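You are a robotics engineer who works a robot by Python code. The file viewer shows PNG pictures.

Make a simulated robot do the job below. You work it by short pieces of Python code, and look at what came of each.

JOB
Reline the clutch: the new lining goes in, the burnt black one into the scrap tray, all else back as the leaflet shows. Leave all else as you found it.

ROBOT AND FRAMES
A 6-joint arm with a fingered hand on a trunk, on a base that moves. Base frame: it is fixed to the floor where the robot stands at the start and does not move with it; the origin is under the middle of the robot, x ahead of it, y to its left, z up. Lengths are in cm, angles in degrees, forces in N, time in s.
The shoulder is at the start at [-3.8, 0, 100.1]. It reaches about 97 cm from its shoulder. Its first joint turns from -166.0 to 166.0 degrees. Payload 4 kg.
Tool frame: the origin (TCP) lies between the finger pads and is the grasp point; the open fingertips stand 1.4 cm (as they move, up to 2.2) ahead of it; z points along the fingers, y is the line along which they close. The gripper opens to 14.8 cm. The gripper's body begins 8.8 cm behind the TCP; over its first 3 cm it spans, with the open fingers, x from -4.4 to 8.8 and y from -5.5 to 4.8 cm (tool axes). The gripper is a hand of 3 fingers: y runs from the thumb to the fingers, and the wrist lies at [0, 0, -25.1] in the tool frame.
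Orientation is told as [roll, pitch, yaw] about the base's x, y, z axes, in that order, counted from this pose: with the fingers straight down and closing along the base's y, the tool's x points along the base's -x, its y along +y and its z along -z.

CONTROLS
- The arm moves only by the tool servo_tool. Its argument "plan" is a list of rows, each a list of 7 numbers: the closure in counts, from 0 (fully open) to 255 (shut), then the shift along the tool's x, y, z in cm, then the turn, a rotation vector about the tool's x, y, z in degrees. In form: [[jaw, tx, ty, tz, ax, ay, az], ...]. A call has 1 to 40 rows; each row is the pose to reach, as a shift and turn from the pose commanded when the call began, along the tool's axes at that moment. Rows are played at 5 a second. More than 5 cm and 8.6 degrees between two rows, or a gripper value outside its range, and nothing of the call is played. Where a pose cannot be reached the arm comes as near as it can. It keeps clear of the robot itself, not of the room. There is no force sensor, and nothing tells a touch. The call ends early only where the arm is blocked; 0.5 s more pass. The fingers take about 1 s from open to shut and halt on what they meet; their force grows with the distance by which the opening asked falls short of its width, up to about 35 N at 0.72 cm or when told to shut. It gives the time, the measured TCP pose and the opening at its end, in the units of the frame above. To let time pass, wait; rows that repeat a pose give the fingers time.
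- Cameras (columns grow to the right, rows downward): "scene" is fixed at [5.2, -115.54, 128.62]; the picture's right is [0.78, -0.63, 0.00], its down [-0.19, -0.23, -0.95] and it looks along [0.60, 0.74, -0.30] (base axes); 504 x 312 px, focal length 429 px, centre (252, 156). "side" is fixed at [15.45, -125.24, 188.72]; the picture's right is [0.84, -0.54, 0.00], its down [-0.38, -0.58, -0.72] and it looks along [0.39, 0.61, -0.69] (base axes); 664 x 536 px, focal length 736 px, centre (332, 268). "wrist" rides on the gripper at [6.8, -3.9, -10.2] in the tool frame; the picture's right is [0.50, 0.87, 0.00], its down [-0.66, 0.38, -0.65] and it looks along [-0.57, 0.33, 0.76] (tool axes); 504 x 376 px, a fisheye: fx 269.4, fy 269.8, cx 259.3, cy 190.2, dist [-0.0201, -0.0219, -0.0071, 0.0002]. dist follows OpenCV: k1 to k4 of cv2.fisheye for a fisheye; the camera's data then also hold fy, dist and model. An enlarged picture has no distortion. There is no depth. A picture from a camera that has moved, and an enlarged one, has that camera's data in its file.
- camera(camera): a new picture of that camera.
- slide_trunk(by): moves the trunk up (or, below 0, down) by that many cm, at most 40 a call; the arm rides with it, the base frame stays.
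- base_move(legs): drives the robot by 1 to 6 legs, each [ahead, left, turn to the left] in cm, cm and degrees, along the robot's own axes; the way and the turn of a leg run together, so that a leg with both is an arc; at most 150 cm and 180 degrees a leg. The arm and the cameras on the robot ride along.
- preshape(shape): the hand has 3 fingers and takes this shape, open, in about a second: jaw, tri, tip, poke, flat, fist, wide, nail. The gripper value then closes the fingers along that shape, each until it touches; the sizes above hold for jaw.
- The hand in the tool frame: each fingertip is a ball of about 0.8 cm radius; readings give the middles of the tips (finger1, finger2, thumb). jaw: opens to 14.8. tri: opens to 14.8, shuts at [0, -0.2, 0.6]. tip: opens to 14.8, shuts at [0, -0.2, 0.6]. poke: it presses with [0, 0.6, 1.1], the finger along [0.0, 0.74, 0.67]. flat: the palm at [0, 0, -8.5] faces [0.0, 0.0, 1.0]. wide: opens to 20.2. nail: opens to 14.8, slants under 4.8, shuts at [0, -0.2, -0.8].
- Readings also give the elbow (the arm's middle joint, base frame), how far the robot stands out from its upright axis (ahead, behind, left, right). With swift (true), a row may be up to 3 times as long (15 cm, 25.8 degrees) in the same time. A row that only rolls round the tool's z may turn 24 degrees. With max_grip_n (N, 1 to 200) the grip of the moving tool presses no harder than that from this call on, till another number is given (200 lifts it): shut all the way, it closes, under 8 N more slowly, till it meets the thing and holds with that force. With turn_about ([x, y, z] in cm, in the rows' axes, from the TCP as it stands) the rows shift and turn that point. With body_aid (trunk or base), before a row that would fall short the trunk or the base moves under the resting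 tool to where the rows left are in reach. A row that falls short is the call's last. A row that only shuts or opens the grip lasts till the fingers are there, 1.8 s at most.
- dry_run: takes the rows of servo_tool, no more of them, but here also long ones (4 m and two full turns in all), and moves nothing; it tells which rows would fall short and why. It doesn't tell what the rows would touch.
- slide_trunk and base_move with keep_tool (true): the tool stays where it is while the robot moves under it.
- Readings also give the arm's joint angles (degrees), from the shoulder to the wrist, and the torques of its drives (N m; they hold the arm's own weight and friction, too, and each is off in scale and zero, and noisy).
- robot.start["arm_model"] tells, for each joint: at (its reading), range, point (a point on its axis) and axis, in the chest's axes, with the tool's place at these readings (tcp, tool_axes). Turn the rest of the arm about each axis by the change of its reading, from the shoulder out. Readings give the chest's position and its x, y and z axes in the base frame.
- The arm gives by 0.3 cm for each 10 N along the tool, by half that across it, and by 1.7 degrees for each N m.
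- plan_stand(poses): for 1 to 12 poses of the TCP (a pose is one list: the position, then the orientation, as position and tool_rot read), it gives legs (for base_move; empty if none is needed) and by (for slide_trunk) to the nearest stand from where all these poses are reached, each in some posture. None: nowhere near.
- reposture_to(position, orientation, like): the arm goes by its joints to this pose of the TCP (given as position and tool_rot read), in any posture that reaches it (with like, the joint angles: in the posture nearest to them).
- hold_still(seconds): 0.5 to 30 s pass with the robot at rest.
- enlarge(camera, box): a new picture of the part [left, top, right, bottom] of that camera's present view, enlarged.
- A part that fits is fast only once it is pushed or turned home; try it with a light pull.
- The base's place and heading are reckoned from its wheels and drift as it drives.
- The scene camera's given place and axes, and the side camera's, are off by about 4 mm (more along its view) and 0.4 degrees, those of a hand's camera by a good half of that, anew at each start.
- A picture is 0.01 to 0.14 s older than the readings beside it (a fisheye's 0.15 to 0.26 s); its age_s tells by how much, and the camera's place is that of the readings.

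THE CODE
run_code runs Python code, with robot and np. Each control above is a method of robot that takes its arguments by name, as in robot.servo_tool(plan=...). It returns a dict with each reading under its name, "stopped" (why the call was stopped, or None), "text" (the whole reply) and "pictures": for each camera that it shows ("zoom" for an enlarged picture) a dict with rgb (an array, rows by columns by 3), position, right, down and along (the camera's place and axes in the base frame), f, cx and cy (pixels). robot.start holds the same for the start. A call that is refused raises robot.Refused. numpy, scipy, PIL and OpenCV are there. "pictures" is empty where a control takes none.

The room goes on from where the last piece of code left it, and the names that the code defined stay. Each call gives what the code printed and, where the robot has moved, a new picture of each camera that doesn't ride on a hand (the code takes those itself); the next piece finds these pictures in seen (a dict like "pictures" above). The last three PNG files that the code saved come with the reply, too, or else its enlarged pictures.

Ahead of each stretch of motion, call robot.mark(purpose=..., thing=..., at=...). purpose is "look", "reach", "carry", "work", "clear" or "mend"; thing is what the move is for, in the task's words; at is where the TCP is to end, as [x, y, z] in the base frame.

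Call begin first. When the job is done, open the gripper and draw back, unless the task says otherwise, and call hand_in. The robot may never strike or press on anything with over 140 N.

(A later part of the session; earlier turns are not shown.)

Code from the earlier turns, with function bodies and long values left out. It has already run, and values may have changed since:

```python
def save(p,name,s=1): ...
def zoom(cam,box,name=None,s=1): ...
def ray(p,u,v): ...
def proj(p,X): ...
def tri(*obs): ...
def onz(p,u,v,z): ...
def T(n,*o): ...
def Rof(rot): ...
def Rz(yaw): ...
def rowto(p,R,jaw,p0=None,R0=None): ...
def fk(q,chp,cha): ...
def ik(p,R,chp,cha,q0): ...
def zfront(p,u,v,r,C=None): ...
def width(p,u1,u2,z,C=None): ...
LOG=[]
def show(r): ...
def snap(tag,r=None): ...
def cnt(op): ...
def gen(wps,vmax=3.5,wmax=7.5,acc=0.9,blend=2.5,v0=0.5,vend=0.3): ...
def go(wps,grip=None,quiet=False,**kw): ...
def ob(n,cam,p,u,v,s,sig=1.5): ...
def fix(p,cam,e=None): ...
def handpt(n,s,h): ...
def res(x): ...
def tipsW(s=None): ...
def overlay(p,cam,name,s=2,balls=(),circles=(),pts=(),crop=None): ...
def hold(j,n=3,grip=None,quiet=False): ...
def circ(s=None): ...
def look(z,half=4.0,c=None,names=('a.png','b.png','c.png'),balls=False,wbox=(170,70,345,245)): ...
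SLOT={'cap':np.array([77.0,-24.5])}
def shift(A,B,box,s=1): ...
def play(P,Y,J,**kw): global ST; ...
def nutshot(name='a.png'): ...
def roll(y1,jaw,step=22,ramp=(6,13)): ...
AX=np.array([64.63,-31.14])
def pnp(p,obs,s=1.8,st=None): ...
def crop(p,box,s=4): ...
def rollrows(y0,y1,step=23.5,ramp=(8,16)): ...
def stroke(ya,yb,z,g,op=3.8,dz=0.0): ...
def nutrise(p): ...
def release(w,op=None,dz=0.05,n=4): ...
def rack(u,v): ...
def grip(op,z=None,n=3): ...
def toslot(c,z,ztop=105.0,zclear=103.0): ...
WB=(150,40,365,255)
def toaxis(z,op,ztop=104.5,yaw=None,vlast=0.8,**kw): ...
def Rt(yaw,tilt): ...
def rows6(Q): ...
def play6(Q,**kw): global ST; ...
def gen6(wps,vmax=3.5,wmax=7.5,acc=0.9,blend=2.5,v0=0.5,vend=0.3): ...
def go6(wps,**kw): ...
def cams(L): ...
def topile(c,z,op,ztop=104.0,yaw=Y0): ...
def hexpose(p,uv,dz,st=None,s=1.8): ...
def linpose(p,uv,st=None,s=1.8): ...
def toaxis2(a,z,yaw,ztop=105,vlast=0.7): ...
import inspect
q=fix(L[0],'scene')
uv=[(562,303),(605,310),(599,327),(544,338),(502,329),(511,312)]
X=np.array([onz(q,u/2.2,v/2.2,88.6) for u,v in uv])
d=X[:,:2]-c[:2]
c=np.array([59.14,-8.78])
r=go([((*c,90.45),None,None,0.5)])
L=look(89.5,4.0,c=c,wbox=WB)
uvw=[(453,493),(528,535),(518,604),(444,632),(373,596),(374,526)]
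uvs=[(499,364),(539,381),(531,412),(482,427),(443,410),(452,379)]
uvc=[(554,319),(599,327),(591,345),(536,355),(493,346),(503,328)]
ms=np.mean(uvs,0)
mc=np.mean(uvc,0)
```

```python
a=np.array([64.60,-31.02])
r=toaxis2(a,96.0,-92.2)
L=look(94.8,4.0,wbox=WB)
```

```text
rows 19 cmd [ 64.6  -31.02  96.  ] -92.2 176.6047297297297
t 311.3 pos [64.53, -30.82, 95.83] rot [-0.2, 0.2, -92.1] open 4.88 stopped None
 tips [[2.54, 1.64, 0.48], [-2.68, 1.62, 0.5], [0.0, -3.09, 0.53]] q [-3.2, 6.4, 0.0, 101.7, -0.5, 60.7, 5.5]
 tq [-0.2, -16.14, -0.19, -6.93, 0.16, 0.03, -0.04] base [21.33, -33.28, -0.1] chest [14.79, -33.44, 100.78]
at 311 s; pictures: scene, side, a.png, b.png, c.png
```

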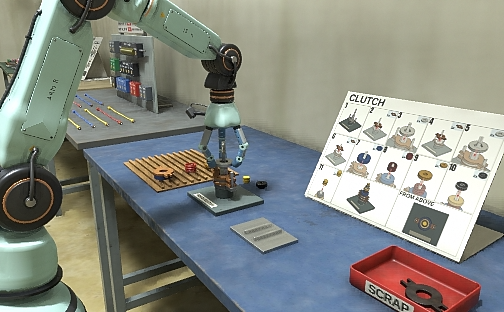

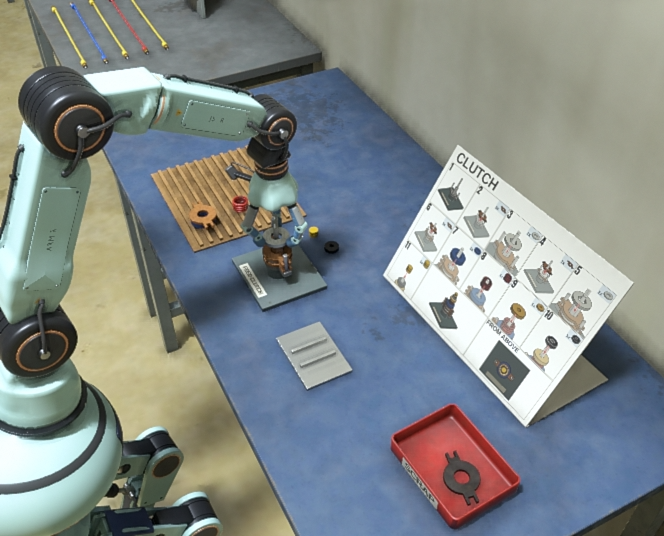

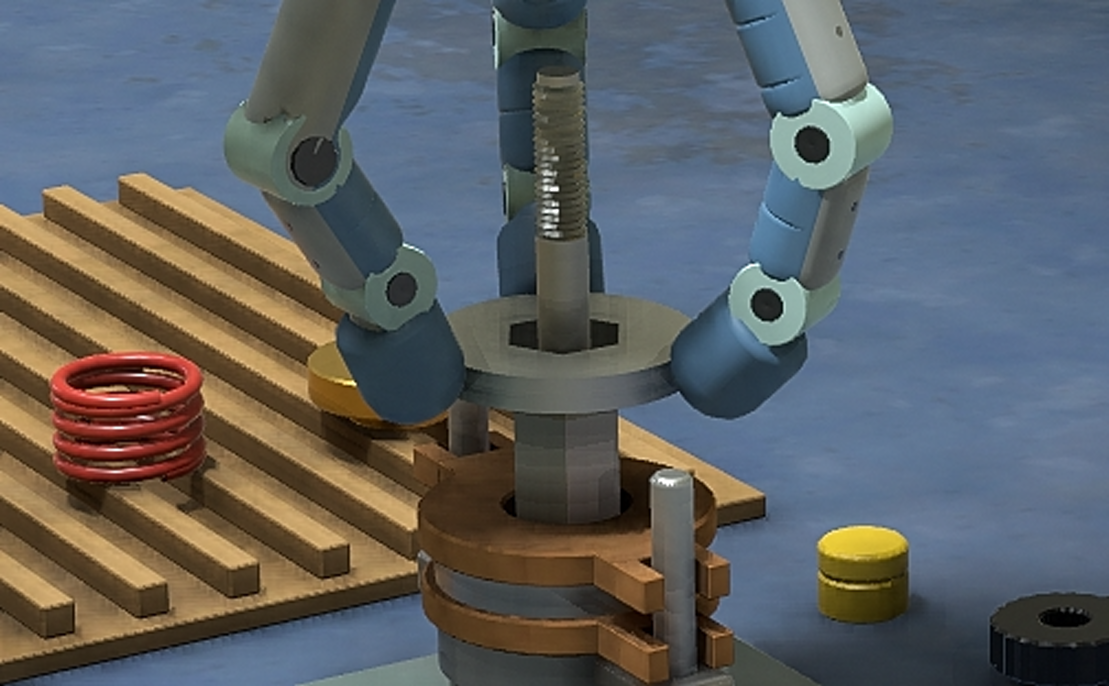

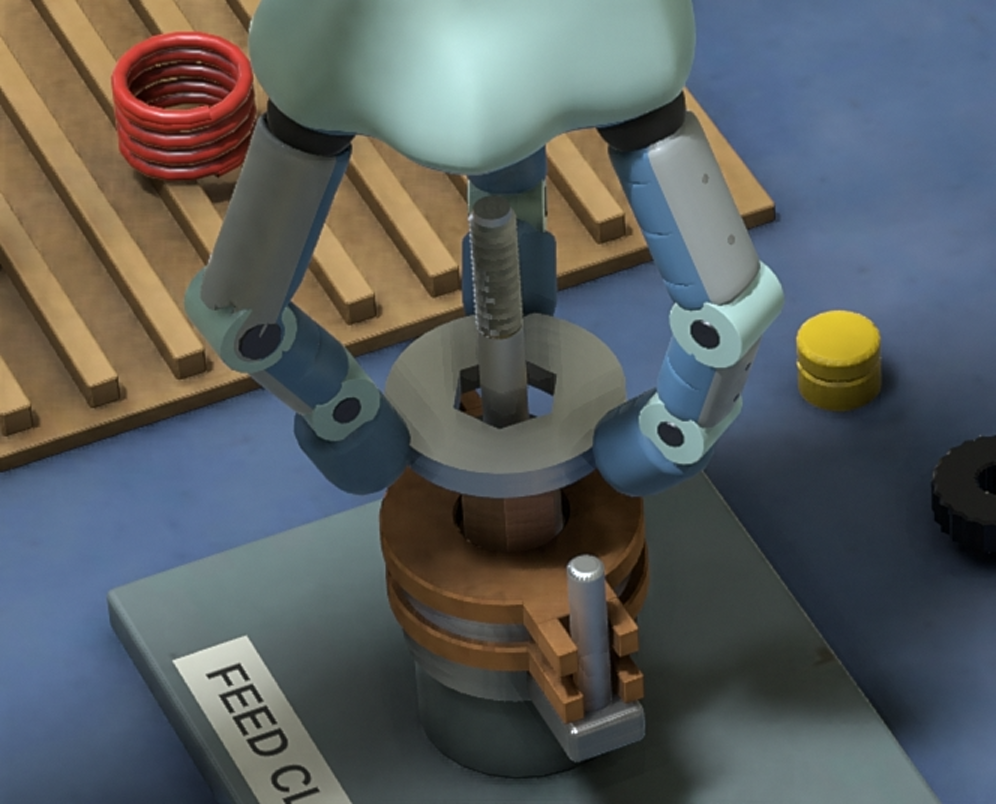

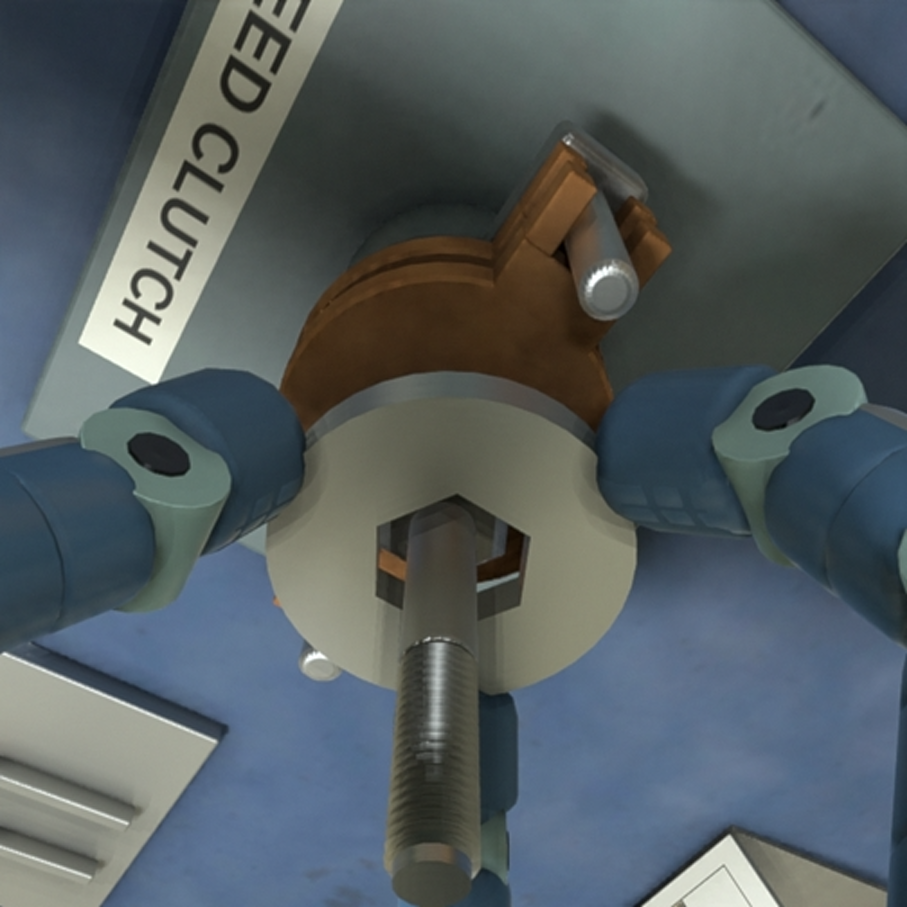

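```python
r=go([((64.49,-31.08,95.55),None,None,0.35),((64.49,-31.08,94.6),None,None,0.35),((64.49,-31.08,93.9),None,None,0.5)],blend=0.3,vend=0.25)
print(circ())
L=look(93.5,4.0,wbox=WB)
```

```text
rows 6 cmd [ 64.49 -31.08  93.9 ] -92.2 176.6047297297297
t 312.7 pos [64.49, -30.93, 94.05] rot [-0.2, 0.2, -92.1] open 4.82 stopped None
 tips [[2.57, 1.56, 0.65], [-2.68, 1.7, 0.47], [0.06, -3.0, 0.52]] q [-3.1, 7.4, 0.0, 103.7, -0.5, 57.8, 5.4]
 tq [-1.05, -16.04, -0.18, -6.47, 0.3, 0.33, 0.07] base [21.32, -33.28, -0.1] chest [14.8, -33.45, 100.78]
(array([-0.1 ,  0.06]), np.float64(4.52), array([ 64.54, -31.03,  93.5 ]))
at 313 s; pictures: scene, side, a.png, b.png, c.png
```

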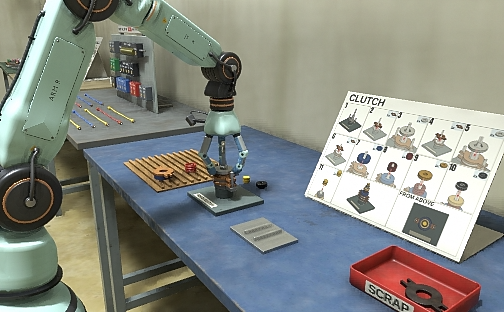

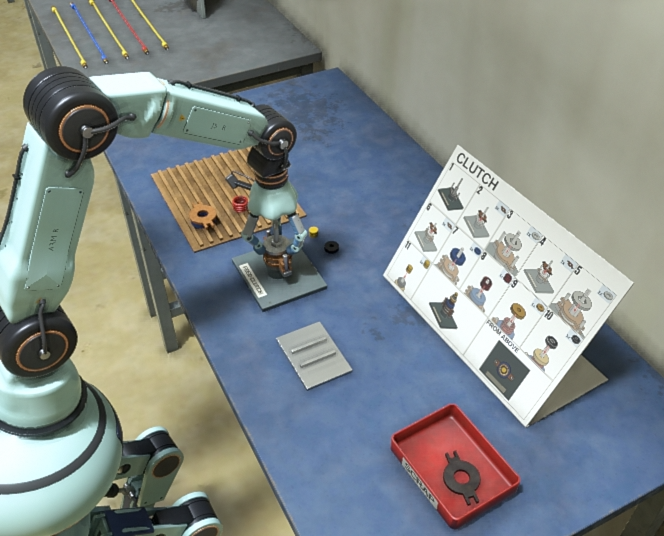

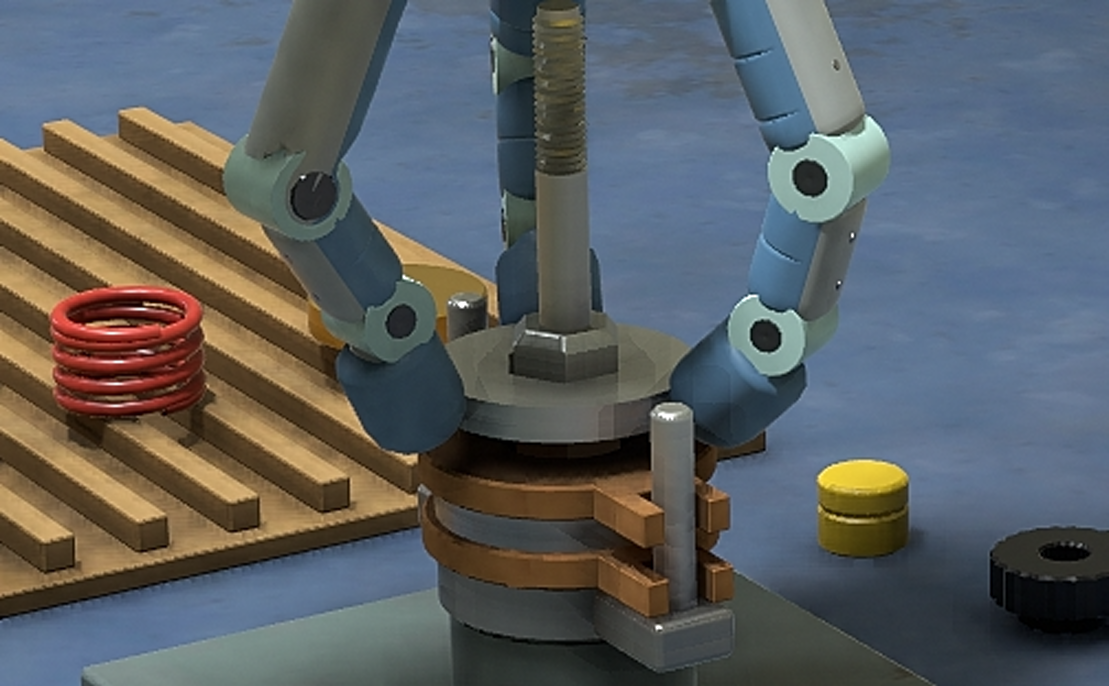

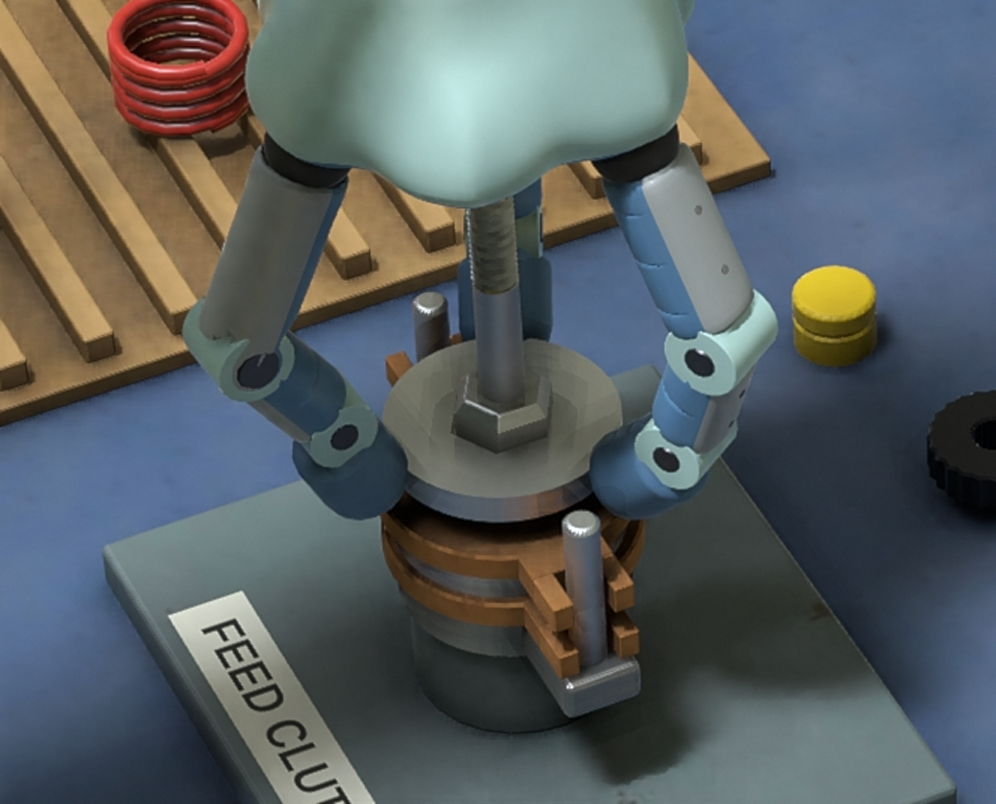

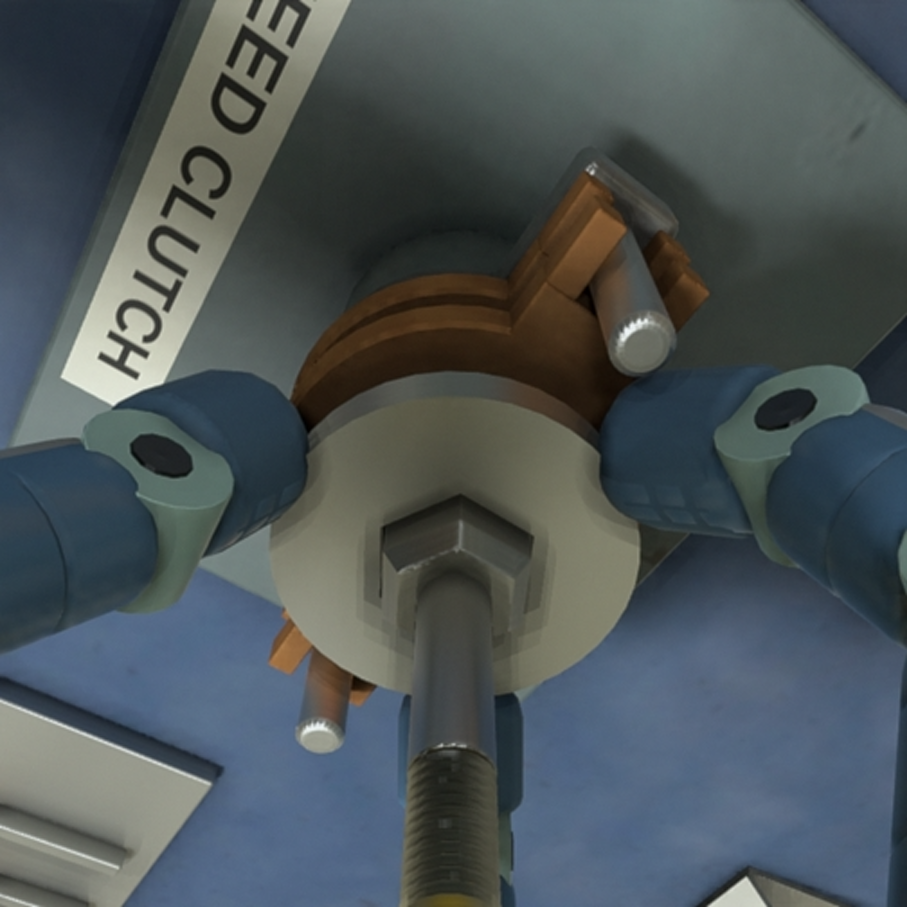

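```python
r=go([((64.54,-31.08,93.12),None,None,0.35)],vend=0.15)
robot.mark(purpose="clear",thing="second steel disc",at=[64.54,-31.08,93.3])
r=release(5.2,6.6,dz=0.15); show(r)
L=look(92.8,4.0,wbox=WB)
```

```text
rows 3 cmd [ 64.54 -31.08  93.12] -92.2 176.6047297297297
t 313.6 pos [64.46, -30.77, 93.56] rot [0.1, 0.4, -91.9] open 4.82 stopped None
 tips [[2.6, 1.53, 0.59], [-2.68, 1.7, 0.47], [0.04, -3.08, 0.48]] q [-3.0, 7.7, 0.0, 104.1, -0.3, 56.8, 5.1]
 tq [0.1, -13.01, -0.37, -4.67, 0.02, 0.13, 0.01] base [21.32, -33.28, -0.1] chest [14.75, -33.45, 100.79]
t 315.2 pos [64.53, -30.95, 93.21] rot [0.0, 0.2, -92.0] open 6.65 stopped None
 tips [[3.56, 2.1, 0.59], [-3.5, 1.98, 0.44], [-0.04, -3.97, 0.68]] q [-3.1, 7.9, 0.0, 104.2, -0.5, 56.7, 5.3]
 tq [-0.52, -15.24, -0.47, -6.81, -0.07, 0.11, 0.11] base [21.33, -33.28, -0.1] chest [14.78, -33.44, 100.78]
at 315 s; pictures: scene, side, a.png, b.png, c.png
```

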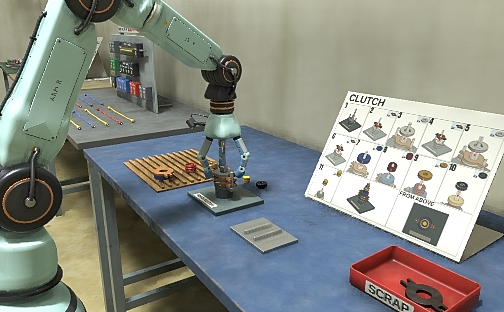

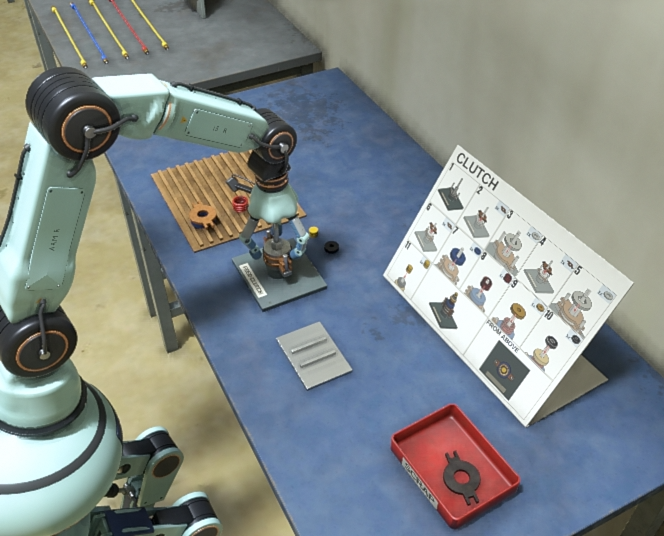

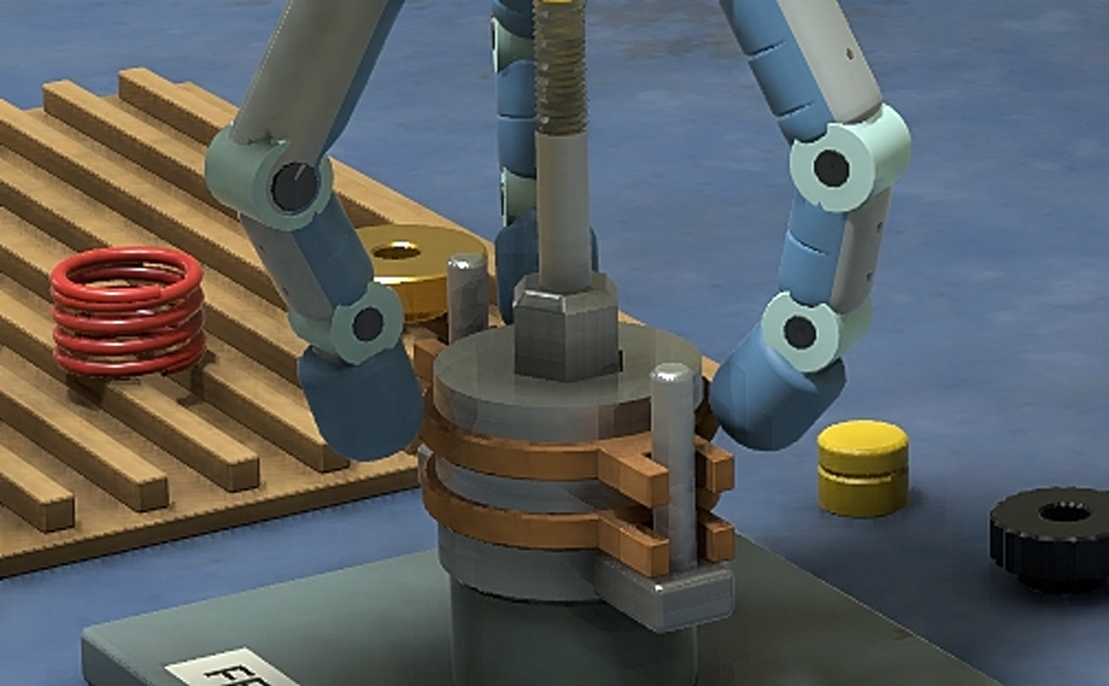

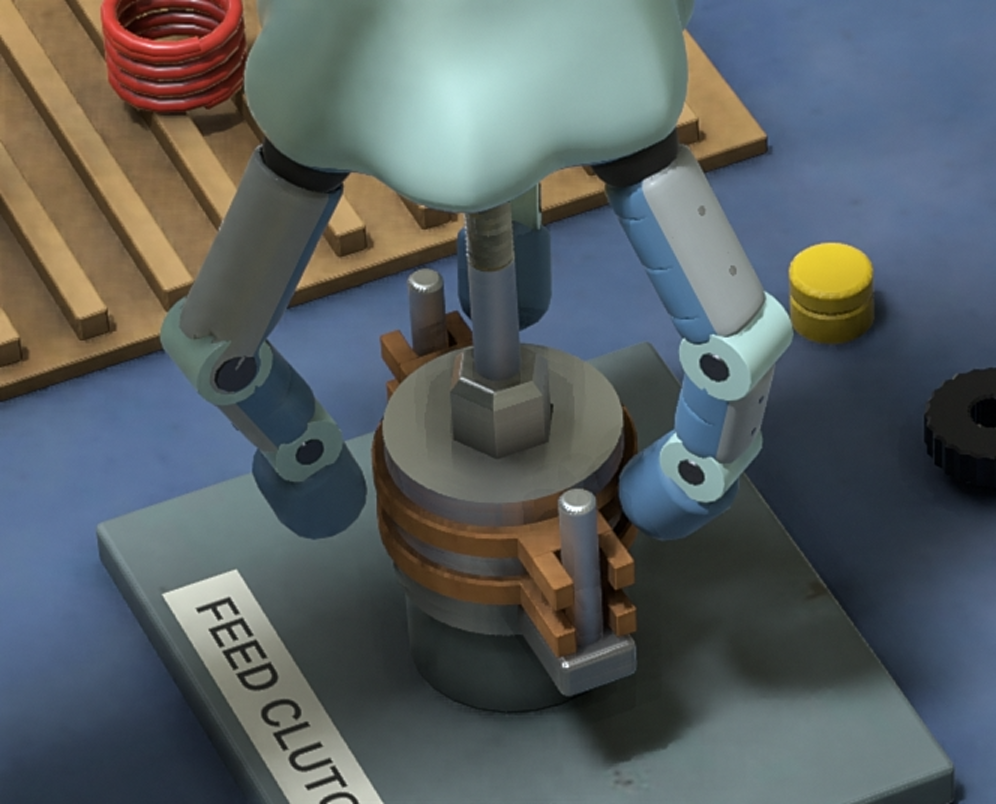

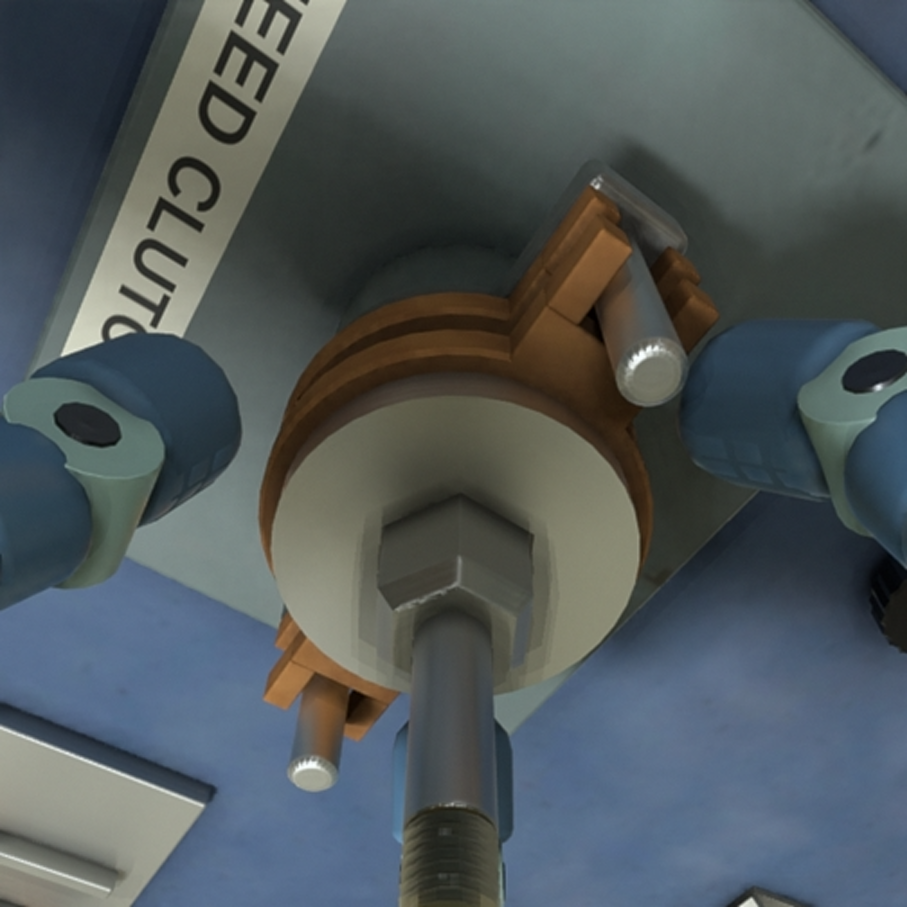

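```python
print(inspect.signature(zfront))
L=look(87.5,4.0,c=np.array(SLOT['stack']),names=('a.png','b.png',None))
```

```text
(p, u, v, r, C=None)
at 315 s; pictures: a.png, b.png
```

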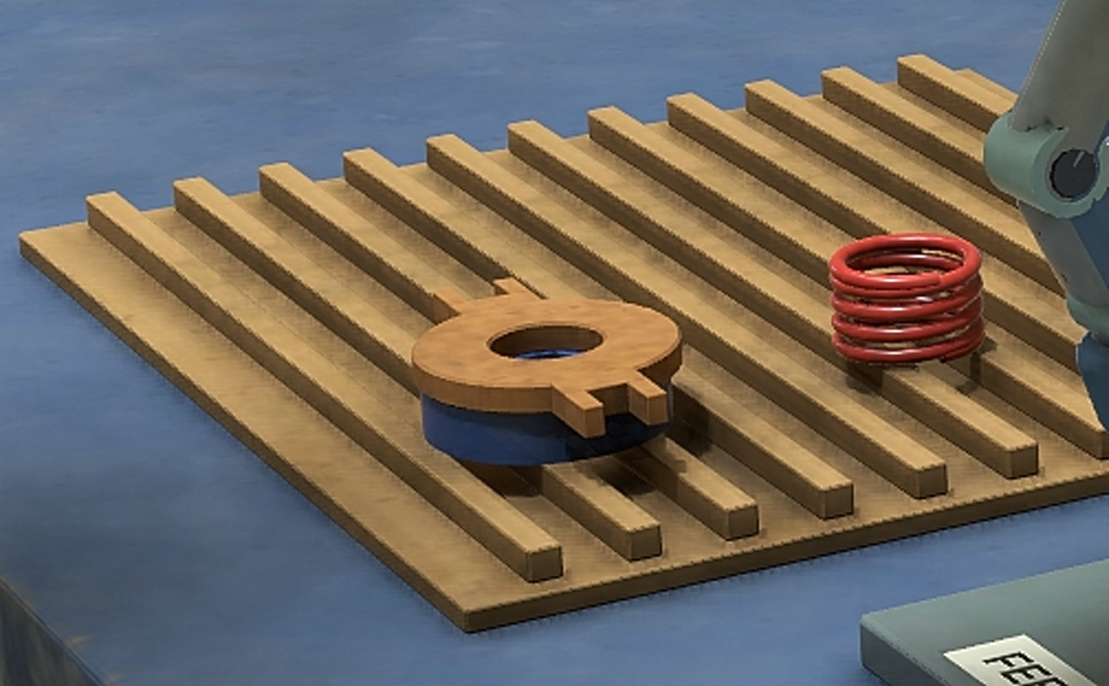

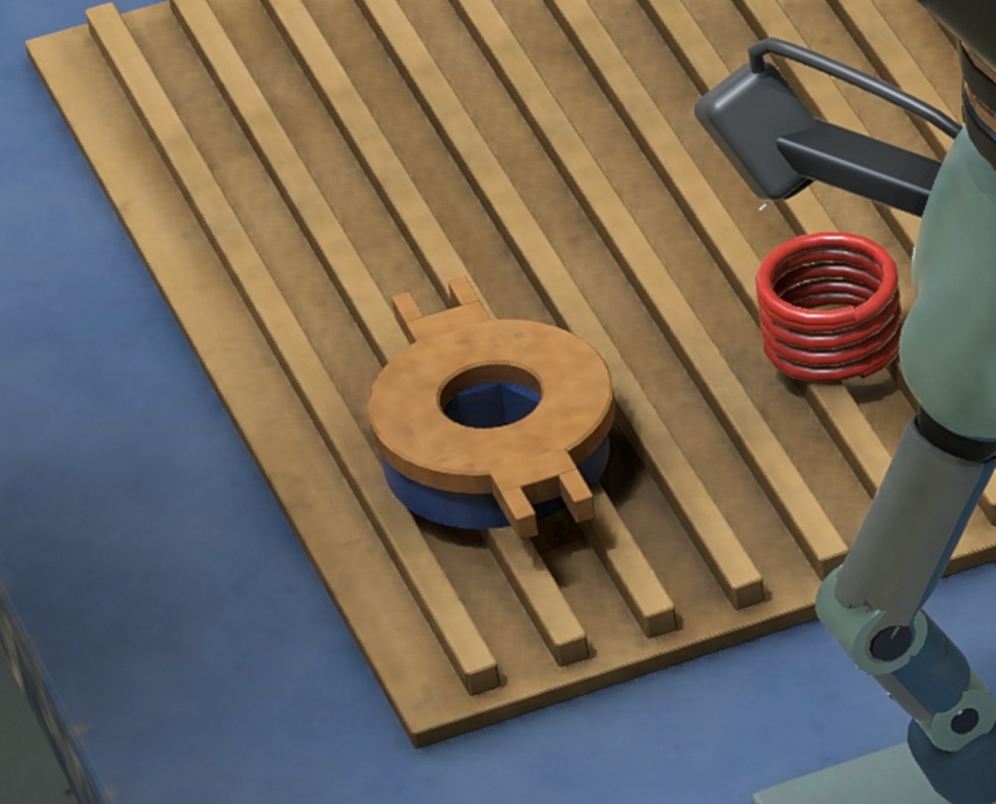

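```python
q=fix(L[1],'side')
Xs=np.array([onz(q,u/1.5,v/1.5,87.79) for u,v in [(391,297),(465,276),(518,519),(593,496)]])
cc=Xs.mean(0); d=(Xs[0]+Xs[1]-Xs[2]-Xs[3])/2
print(cc,np.degrees(np.arctan2(d[1],d[0]))-90, onz(q,490.5/1.5,394.5/1.5,87.79), onz(fix(L[0],'scene'),546/2.2,341/2.2,87.79))
c=cc[:2]+[0.10,-0.13]
assert np.linalg.norm(c-SLOT['stack'])<0.4
robot.mark(purpose="reach",thing="top lining",at=[*c,88.15])
r=topile(c,88.18,7.2)
r=grip(5.2); show(r); print(circ())
robot.mark(purpose="carry",thing="top lining",at=[*AX,93.4])
r=go([((*c,89.4),None,None,0.5)])
L=look(88.8,4.0,c=c,wbox=WB)
```

```text
[58.82  -8.609 87.79 ] -6.703775914752285 [58.825 -8.594 87.79 ] [58.874 -8.471 87.79 ]
rows 20 cmd [58.92  -8.739 88.18 ] -95.8 130.94594594594597
t 319.6 pos [58.7, -8.63, 88.07] rot [-0.2, 0.0, -95.8] open 7.21 stopped None
 tips [[3.65, 2.15, 0.52], [-3.77, 2.16, 0.44], [-0.05, -4.43, 0.61]] q [-33.2, 15.1, 0.0, 105.3, -7.9, 50.5, 43.5]
 tq [-2.27, -17.33, -0.21, -5.97, -0.01, 0.01, 0.07] base [21.33, -33.28, -0.1] chest [14.79, -33.44, 100.78]
t 321.2 pos [58.69, -8.63, 88.1] rot [-0.1, 0.0, -95.8] open 5.51 stopped None
 tips [[3.1, 1.68, 0.51], [-3.0, 1.69, 0.6], [0.06, -3.53, 0.46]] q [-33.2, 15.1, 0.0, 105.3, -7.9, 50.5, 43.5]
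 tq [-2.22, -16.9, 0.1, -6.53, 0.1, 0.16, 0.07] base [21.33, -33.28, -0.1] chest [14.78, -33.44, 100.78]
(array([ 0.05, -0.03]), np.float64(5.4), array([58.66, -8.58, 87.58]))
rows 3 cmd [58.92  -8.739 89.4  ] -95.8 165.40540540540542
t 322.3 pos [58.81, -8.56, 89.25] rot [-0.1, 0.0, -95.8] open 5.51 stopped None
 tips [[2.9, 1.69, 0.54], [-3.0, 1.69, 0.6], [0.07, -3.55, 0.63]] q [-33.4, 14.1, 0.0, 104.6, -7.8, 52.2, 43.5]
 tq [-1.95, -17.2, -0.46, -6.35, -0.07, 0.26, 0.11] base [21.33, -33.28, -0.1] chest [14.79, -33.44, 100.78]
at 322 s; pictures: scene, side, a.png, b.png, c.png
```

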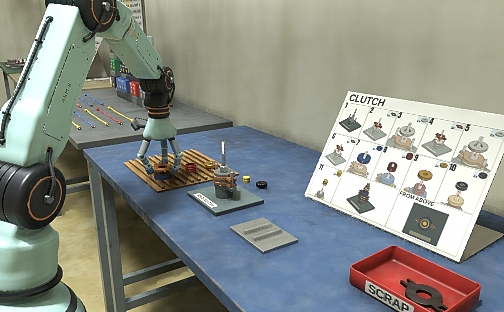

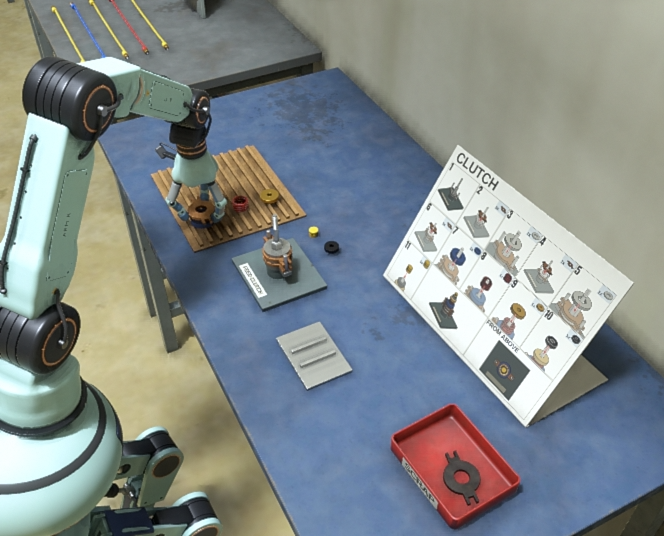

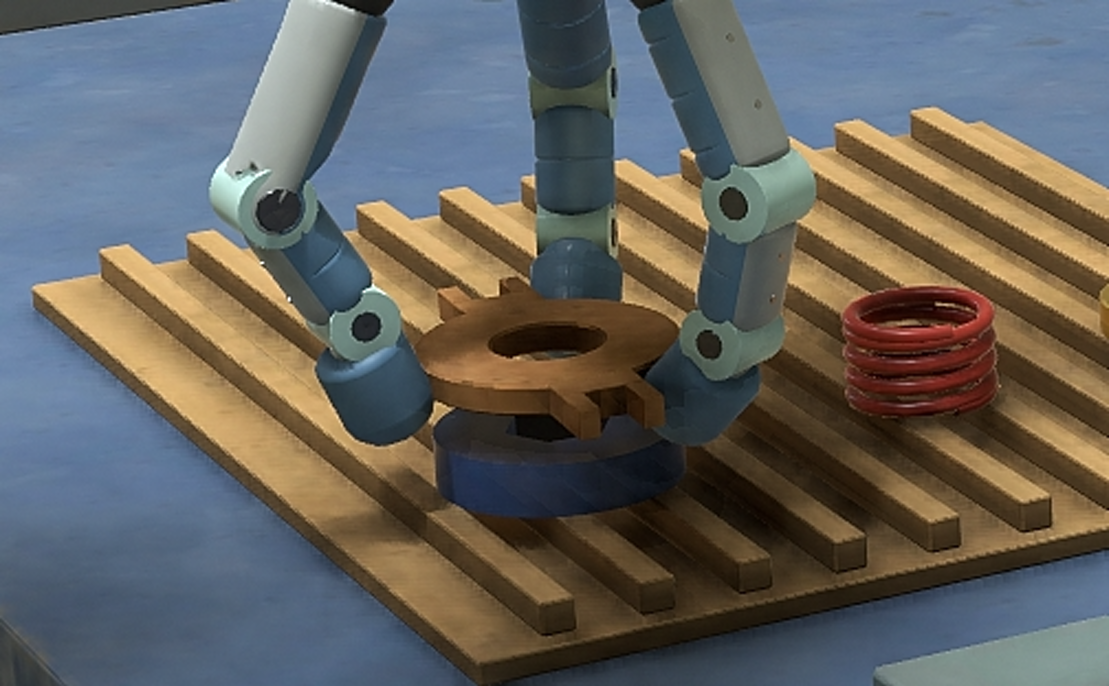

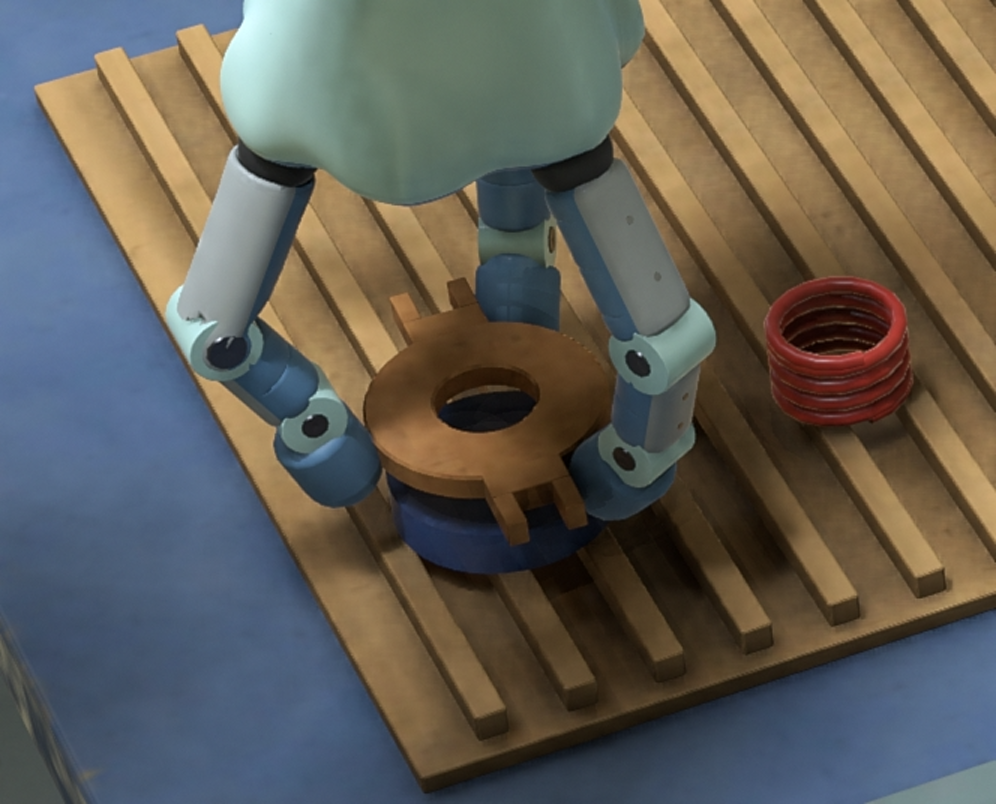

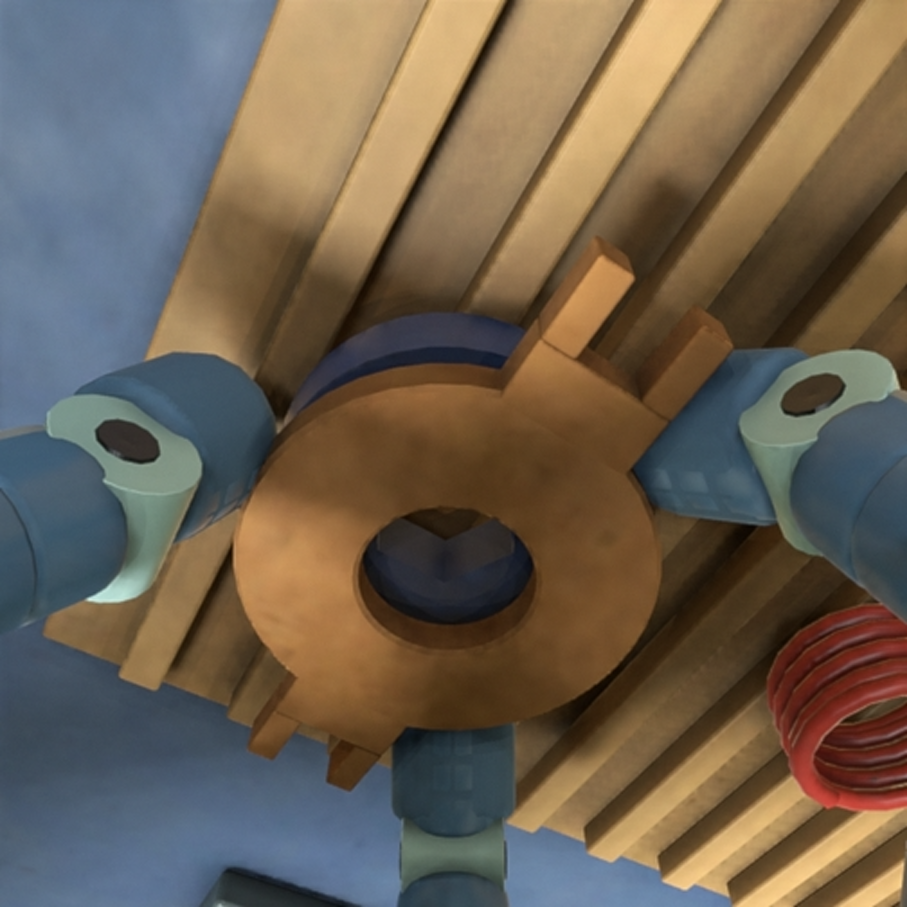

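```python
off,rel=linpose(L[2],[(601,254),(733,347),(248,750),(351,791)])
yaw=-95.86-0.35-rel; print(yaw)
assert abs(yaw+94)<2.5
a=np.array([64.64,-31.17])
r=toaxis2(a,95.3,yaw)
L=look(94.5,4.0,wbox=WB)
```

```text
lining rel [ 0.017 -0.068 -0.108] turn vs hand -2.25 tilt [ 0.266 -0.324] res 2.3
-93.95630336640473
rows 20 cmd [ 64.64 -31.17  95.3 ] -93.95630336640473 165.40540540540542
t 326.6 pos [64.63, -30.9, 95.15] rot [0.0, 0.0, -94.2] open 5.46 stopped None
 tips [[2.98, 1.77, 0.6], [-2.98, 1.62, 0.66], [0.07, -3.55, 0.63]] q [-3.1, 6.7, 0.0, 102.4, -0.7, 59.6, 7.6]
 tq [-0.22, -15.96, -0.72, -6.94, 0.03, 0.05, 0.02] base [21.33, -33.28, -0.1] chest [14.79, -33.44, 100.78]
at 327 s; pictures: scene, side, a.png, b.png, c.png
```

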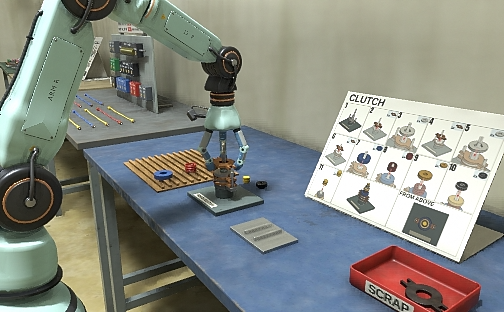

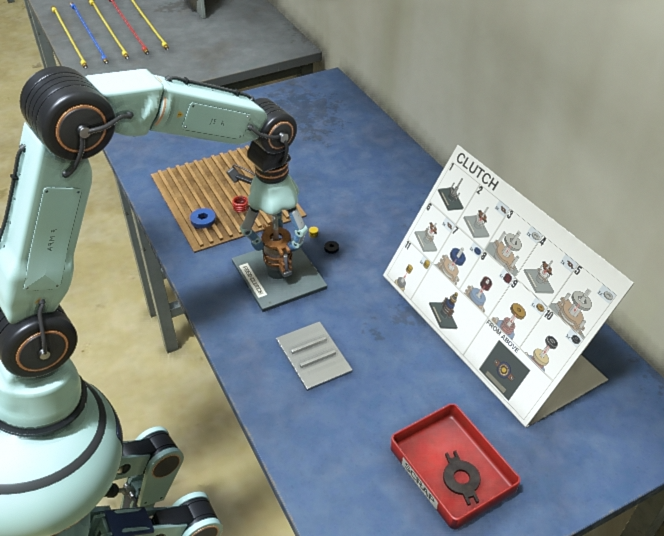

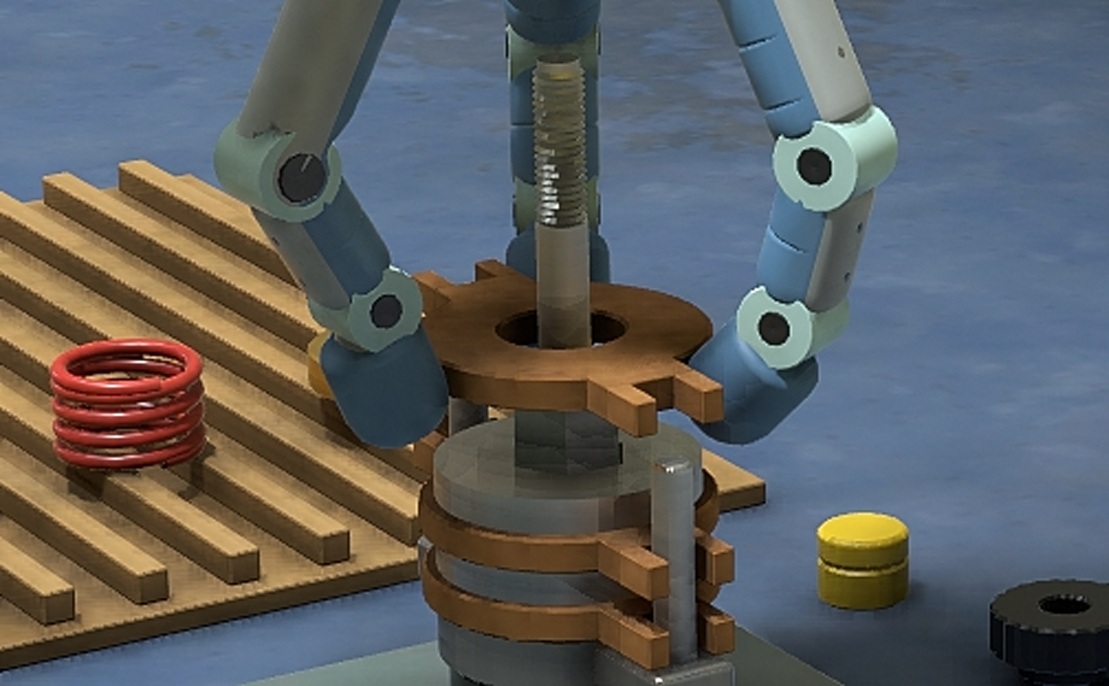

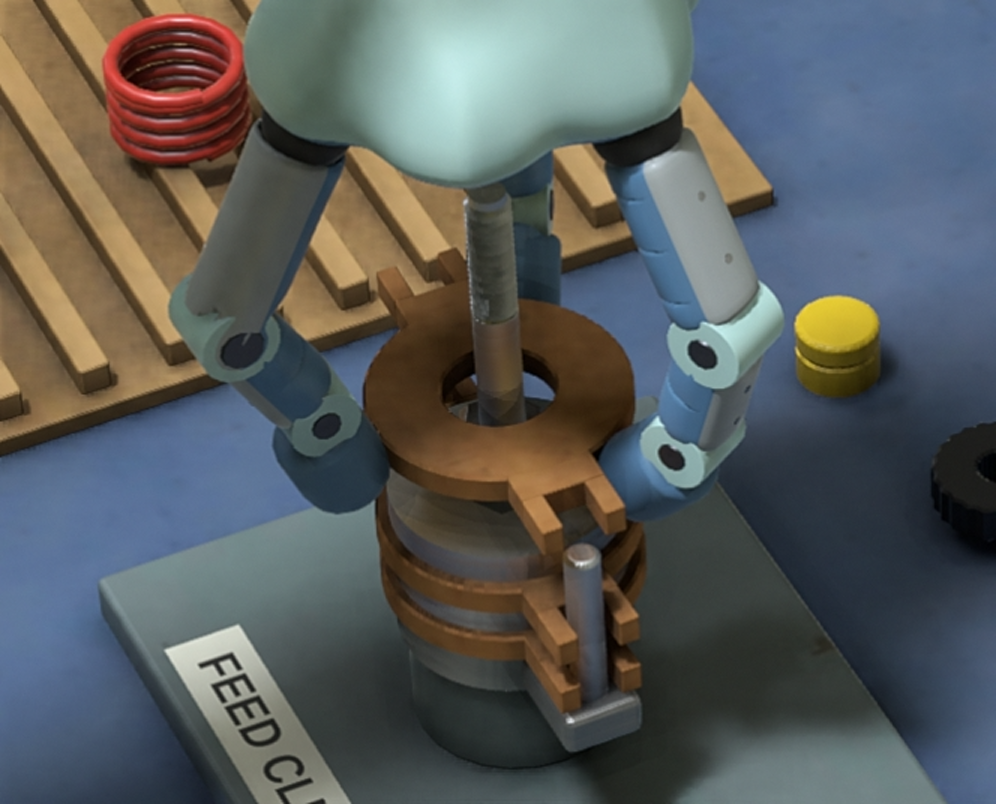

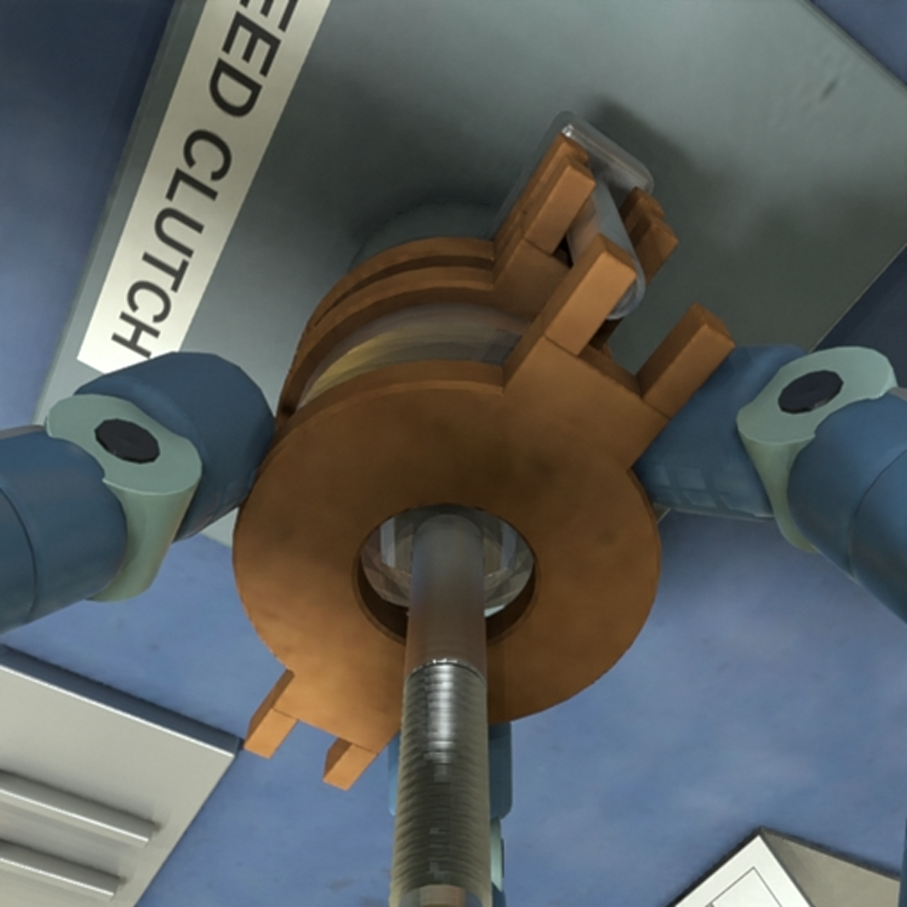

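```python
r=go([((64.63,-31.15,94.0),None,None,0.45),((64.63,-31.15,93.4),None,None,0.3)],blend=0.3,vend=0.15)
pp=np.array(r['position'])
if abs(pp[2]-93.4)<0.25:
    robot.mark(purpose="clear",thing="top lining",at=[64.63,-31.15,93.5])
    r=release(5.88,7.2,dz=0.1); show(r)
L=look(93.2,4.0,wbox=WB)
```

```text
rows 5 cmd [ 64.63 -31.15  93.4 ] -93.95630336640473 165.40540540540542
t 328.1 pos [64.63, -30.99, 93.89] rot [0.4, -0.2, -94.3] open 5.17 stopped None
 tips [[2.85, 1.64, 0.62], [-2.53, 1.3, 0.32], [-0.03, -3.4, 0.58]] q [-3.3, 7.5, 0.0, 103.8, -1.1, 57.1, 8.2]
 tq [-0.66, -11.32, -0.48, -3.57, -0.09, -0.05, 0.01] base [21.32, -33.28, -0.1] chest [14.73, -33.44, 100.78]
at 328 s; pictures: scene, side, a.png, b.png, c.png
```

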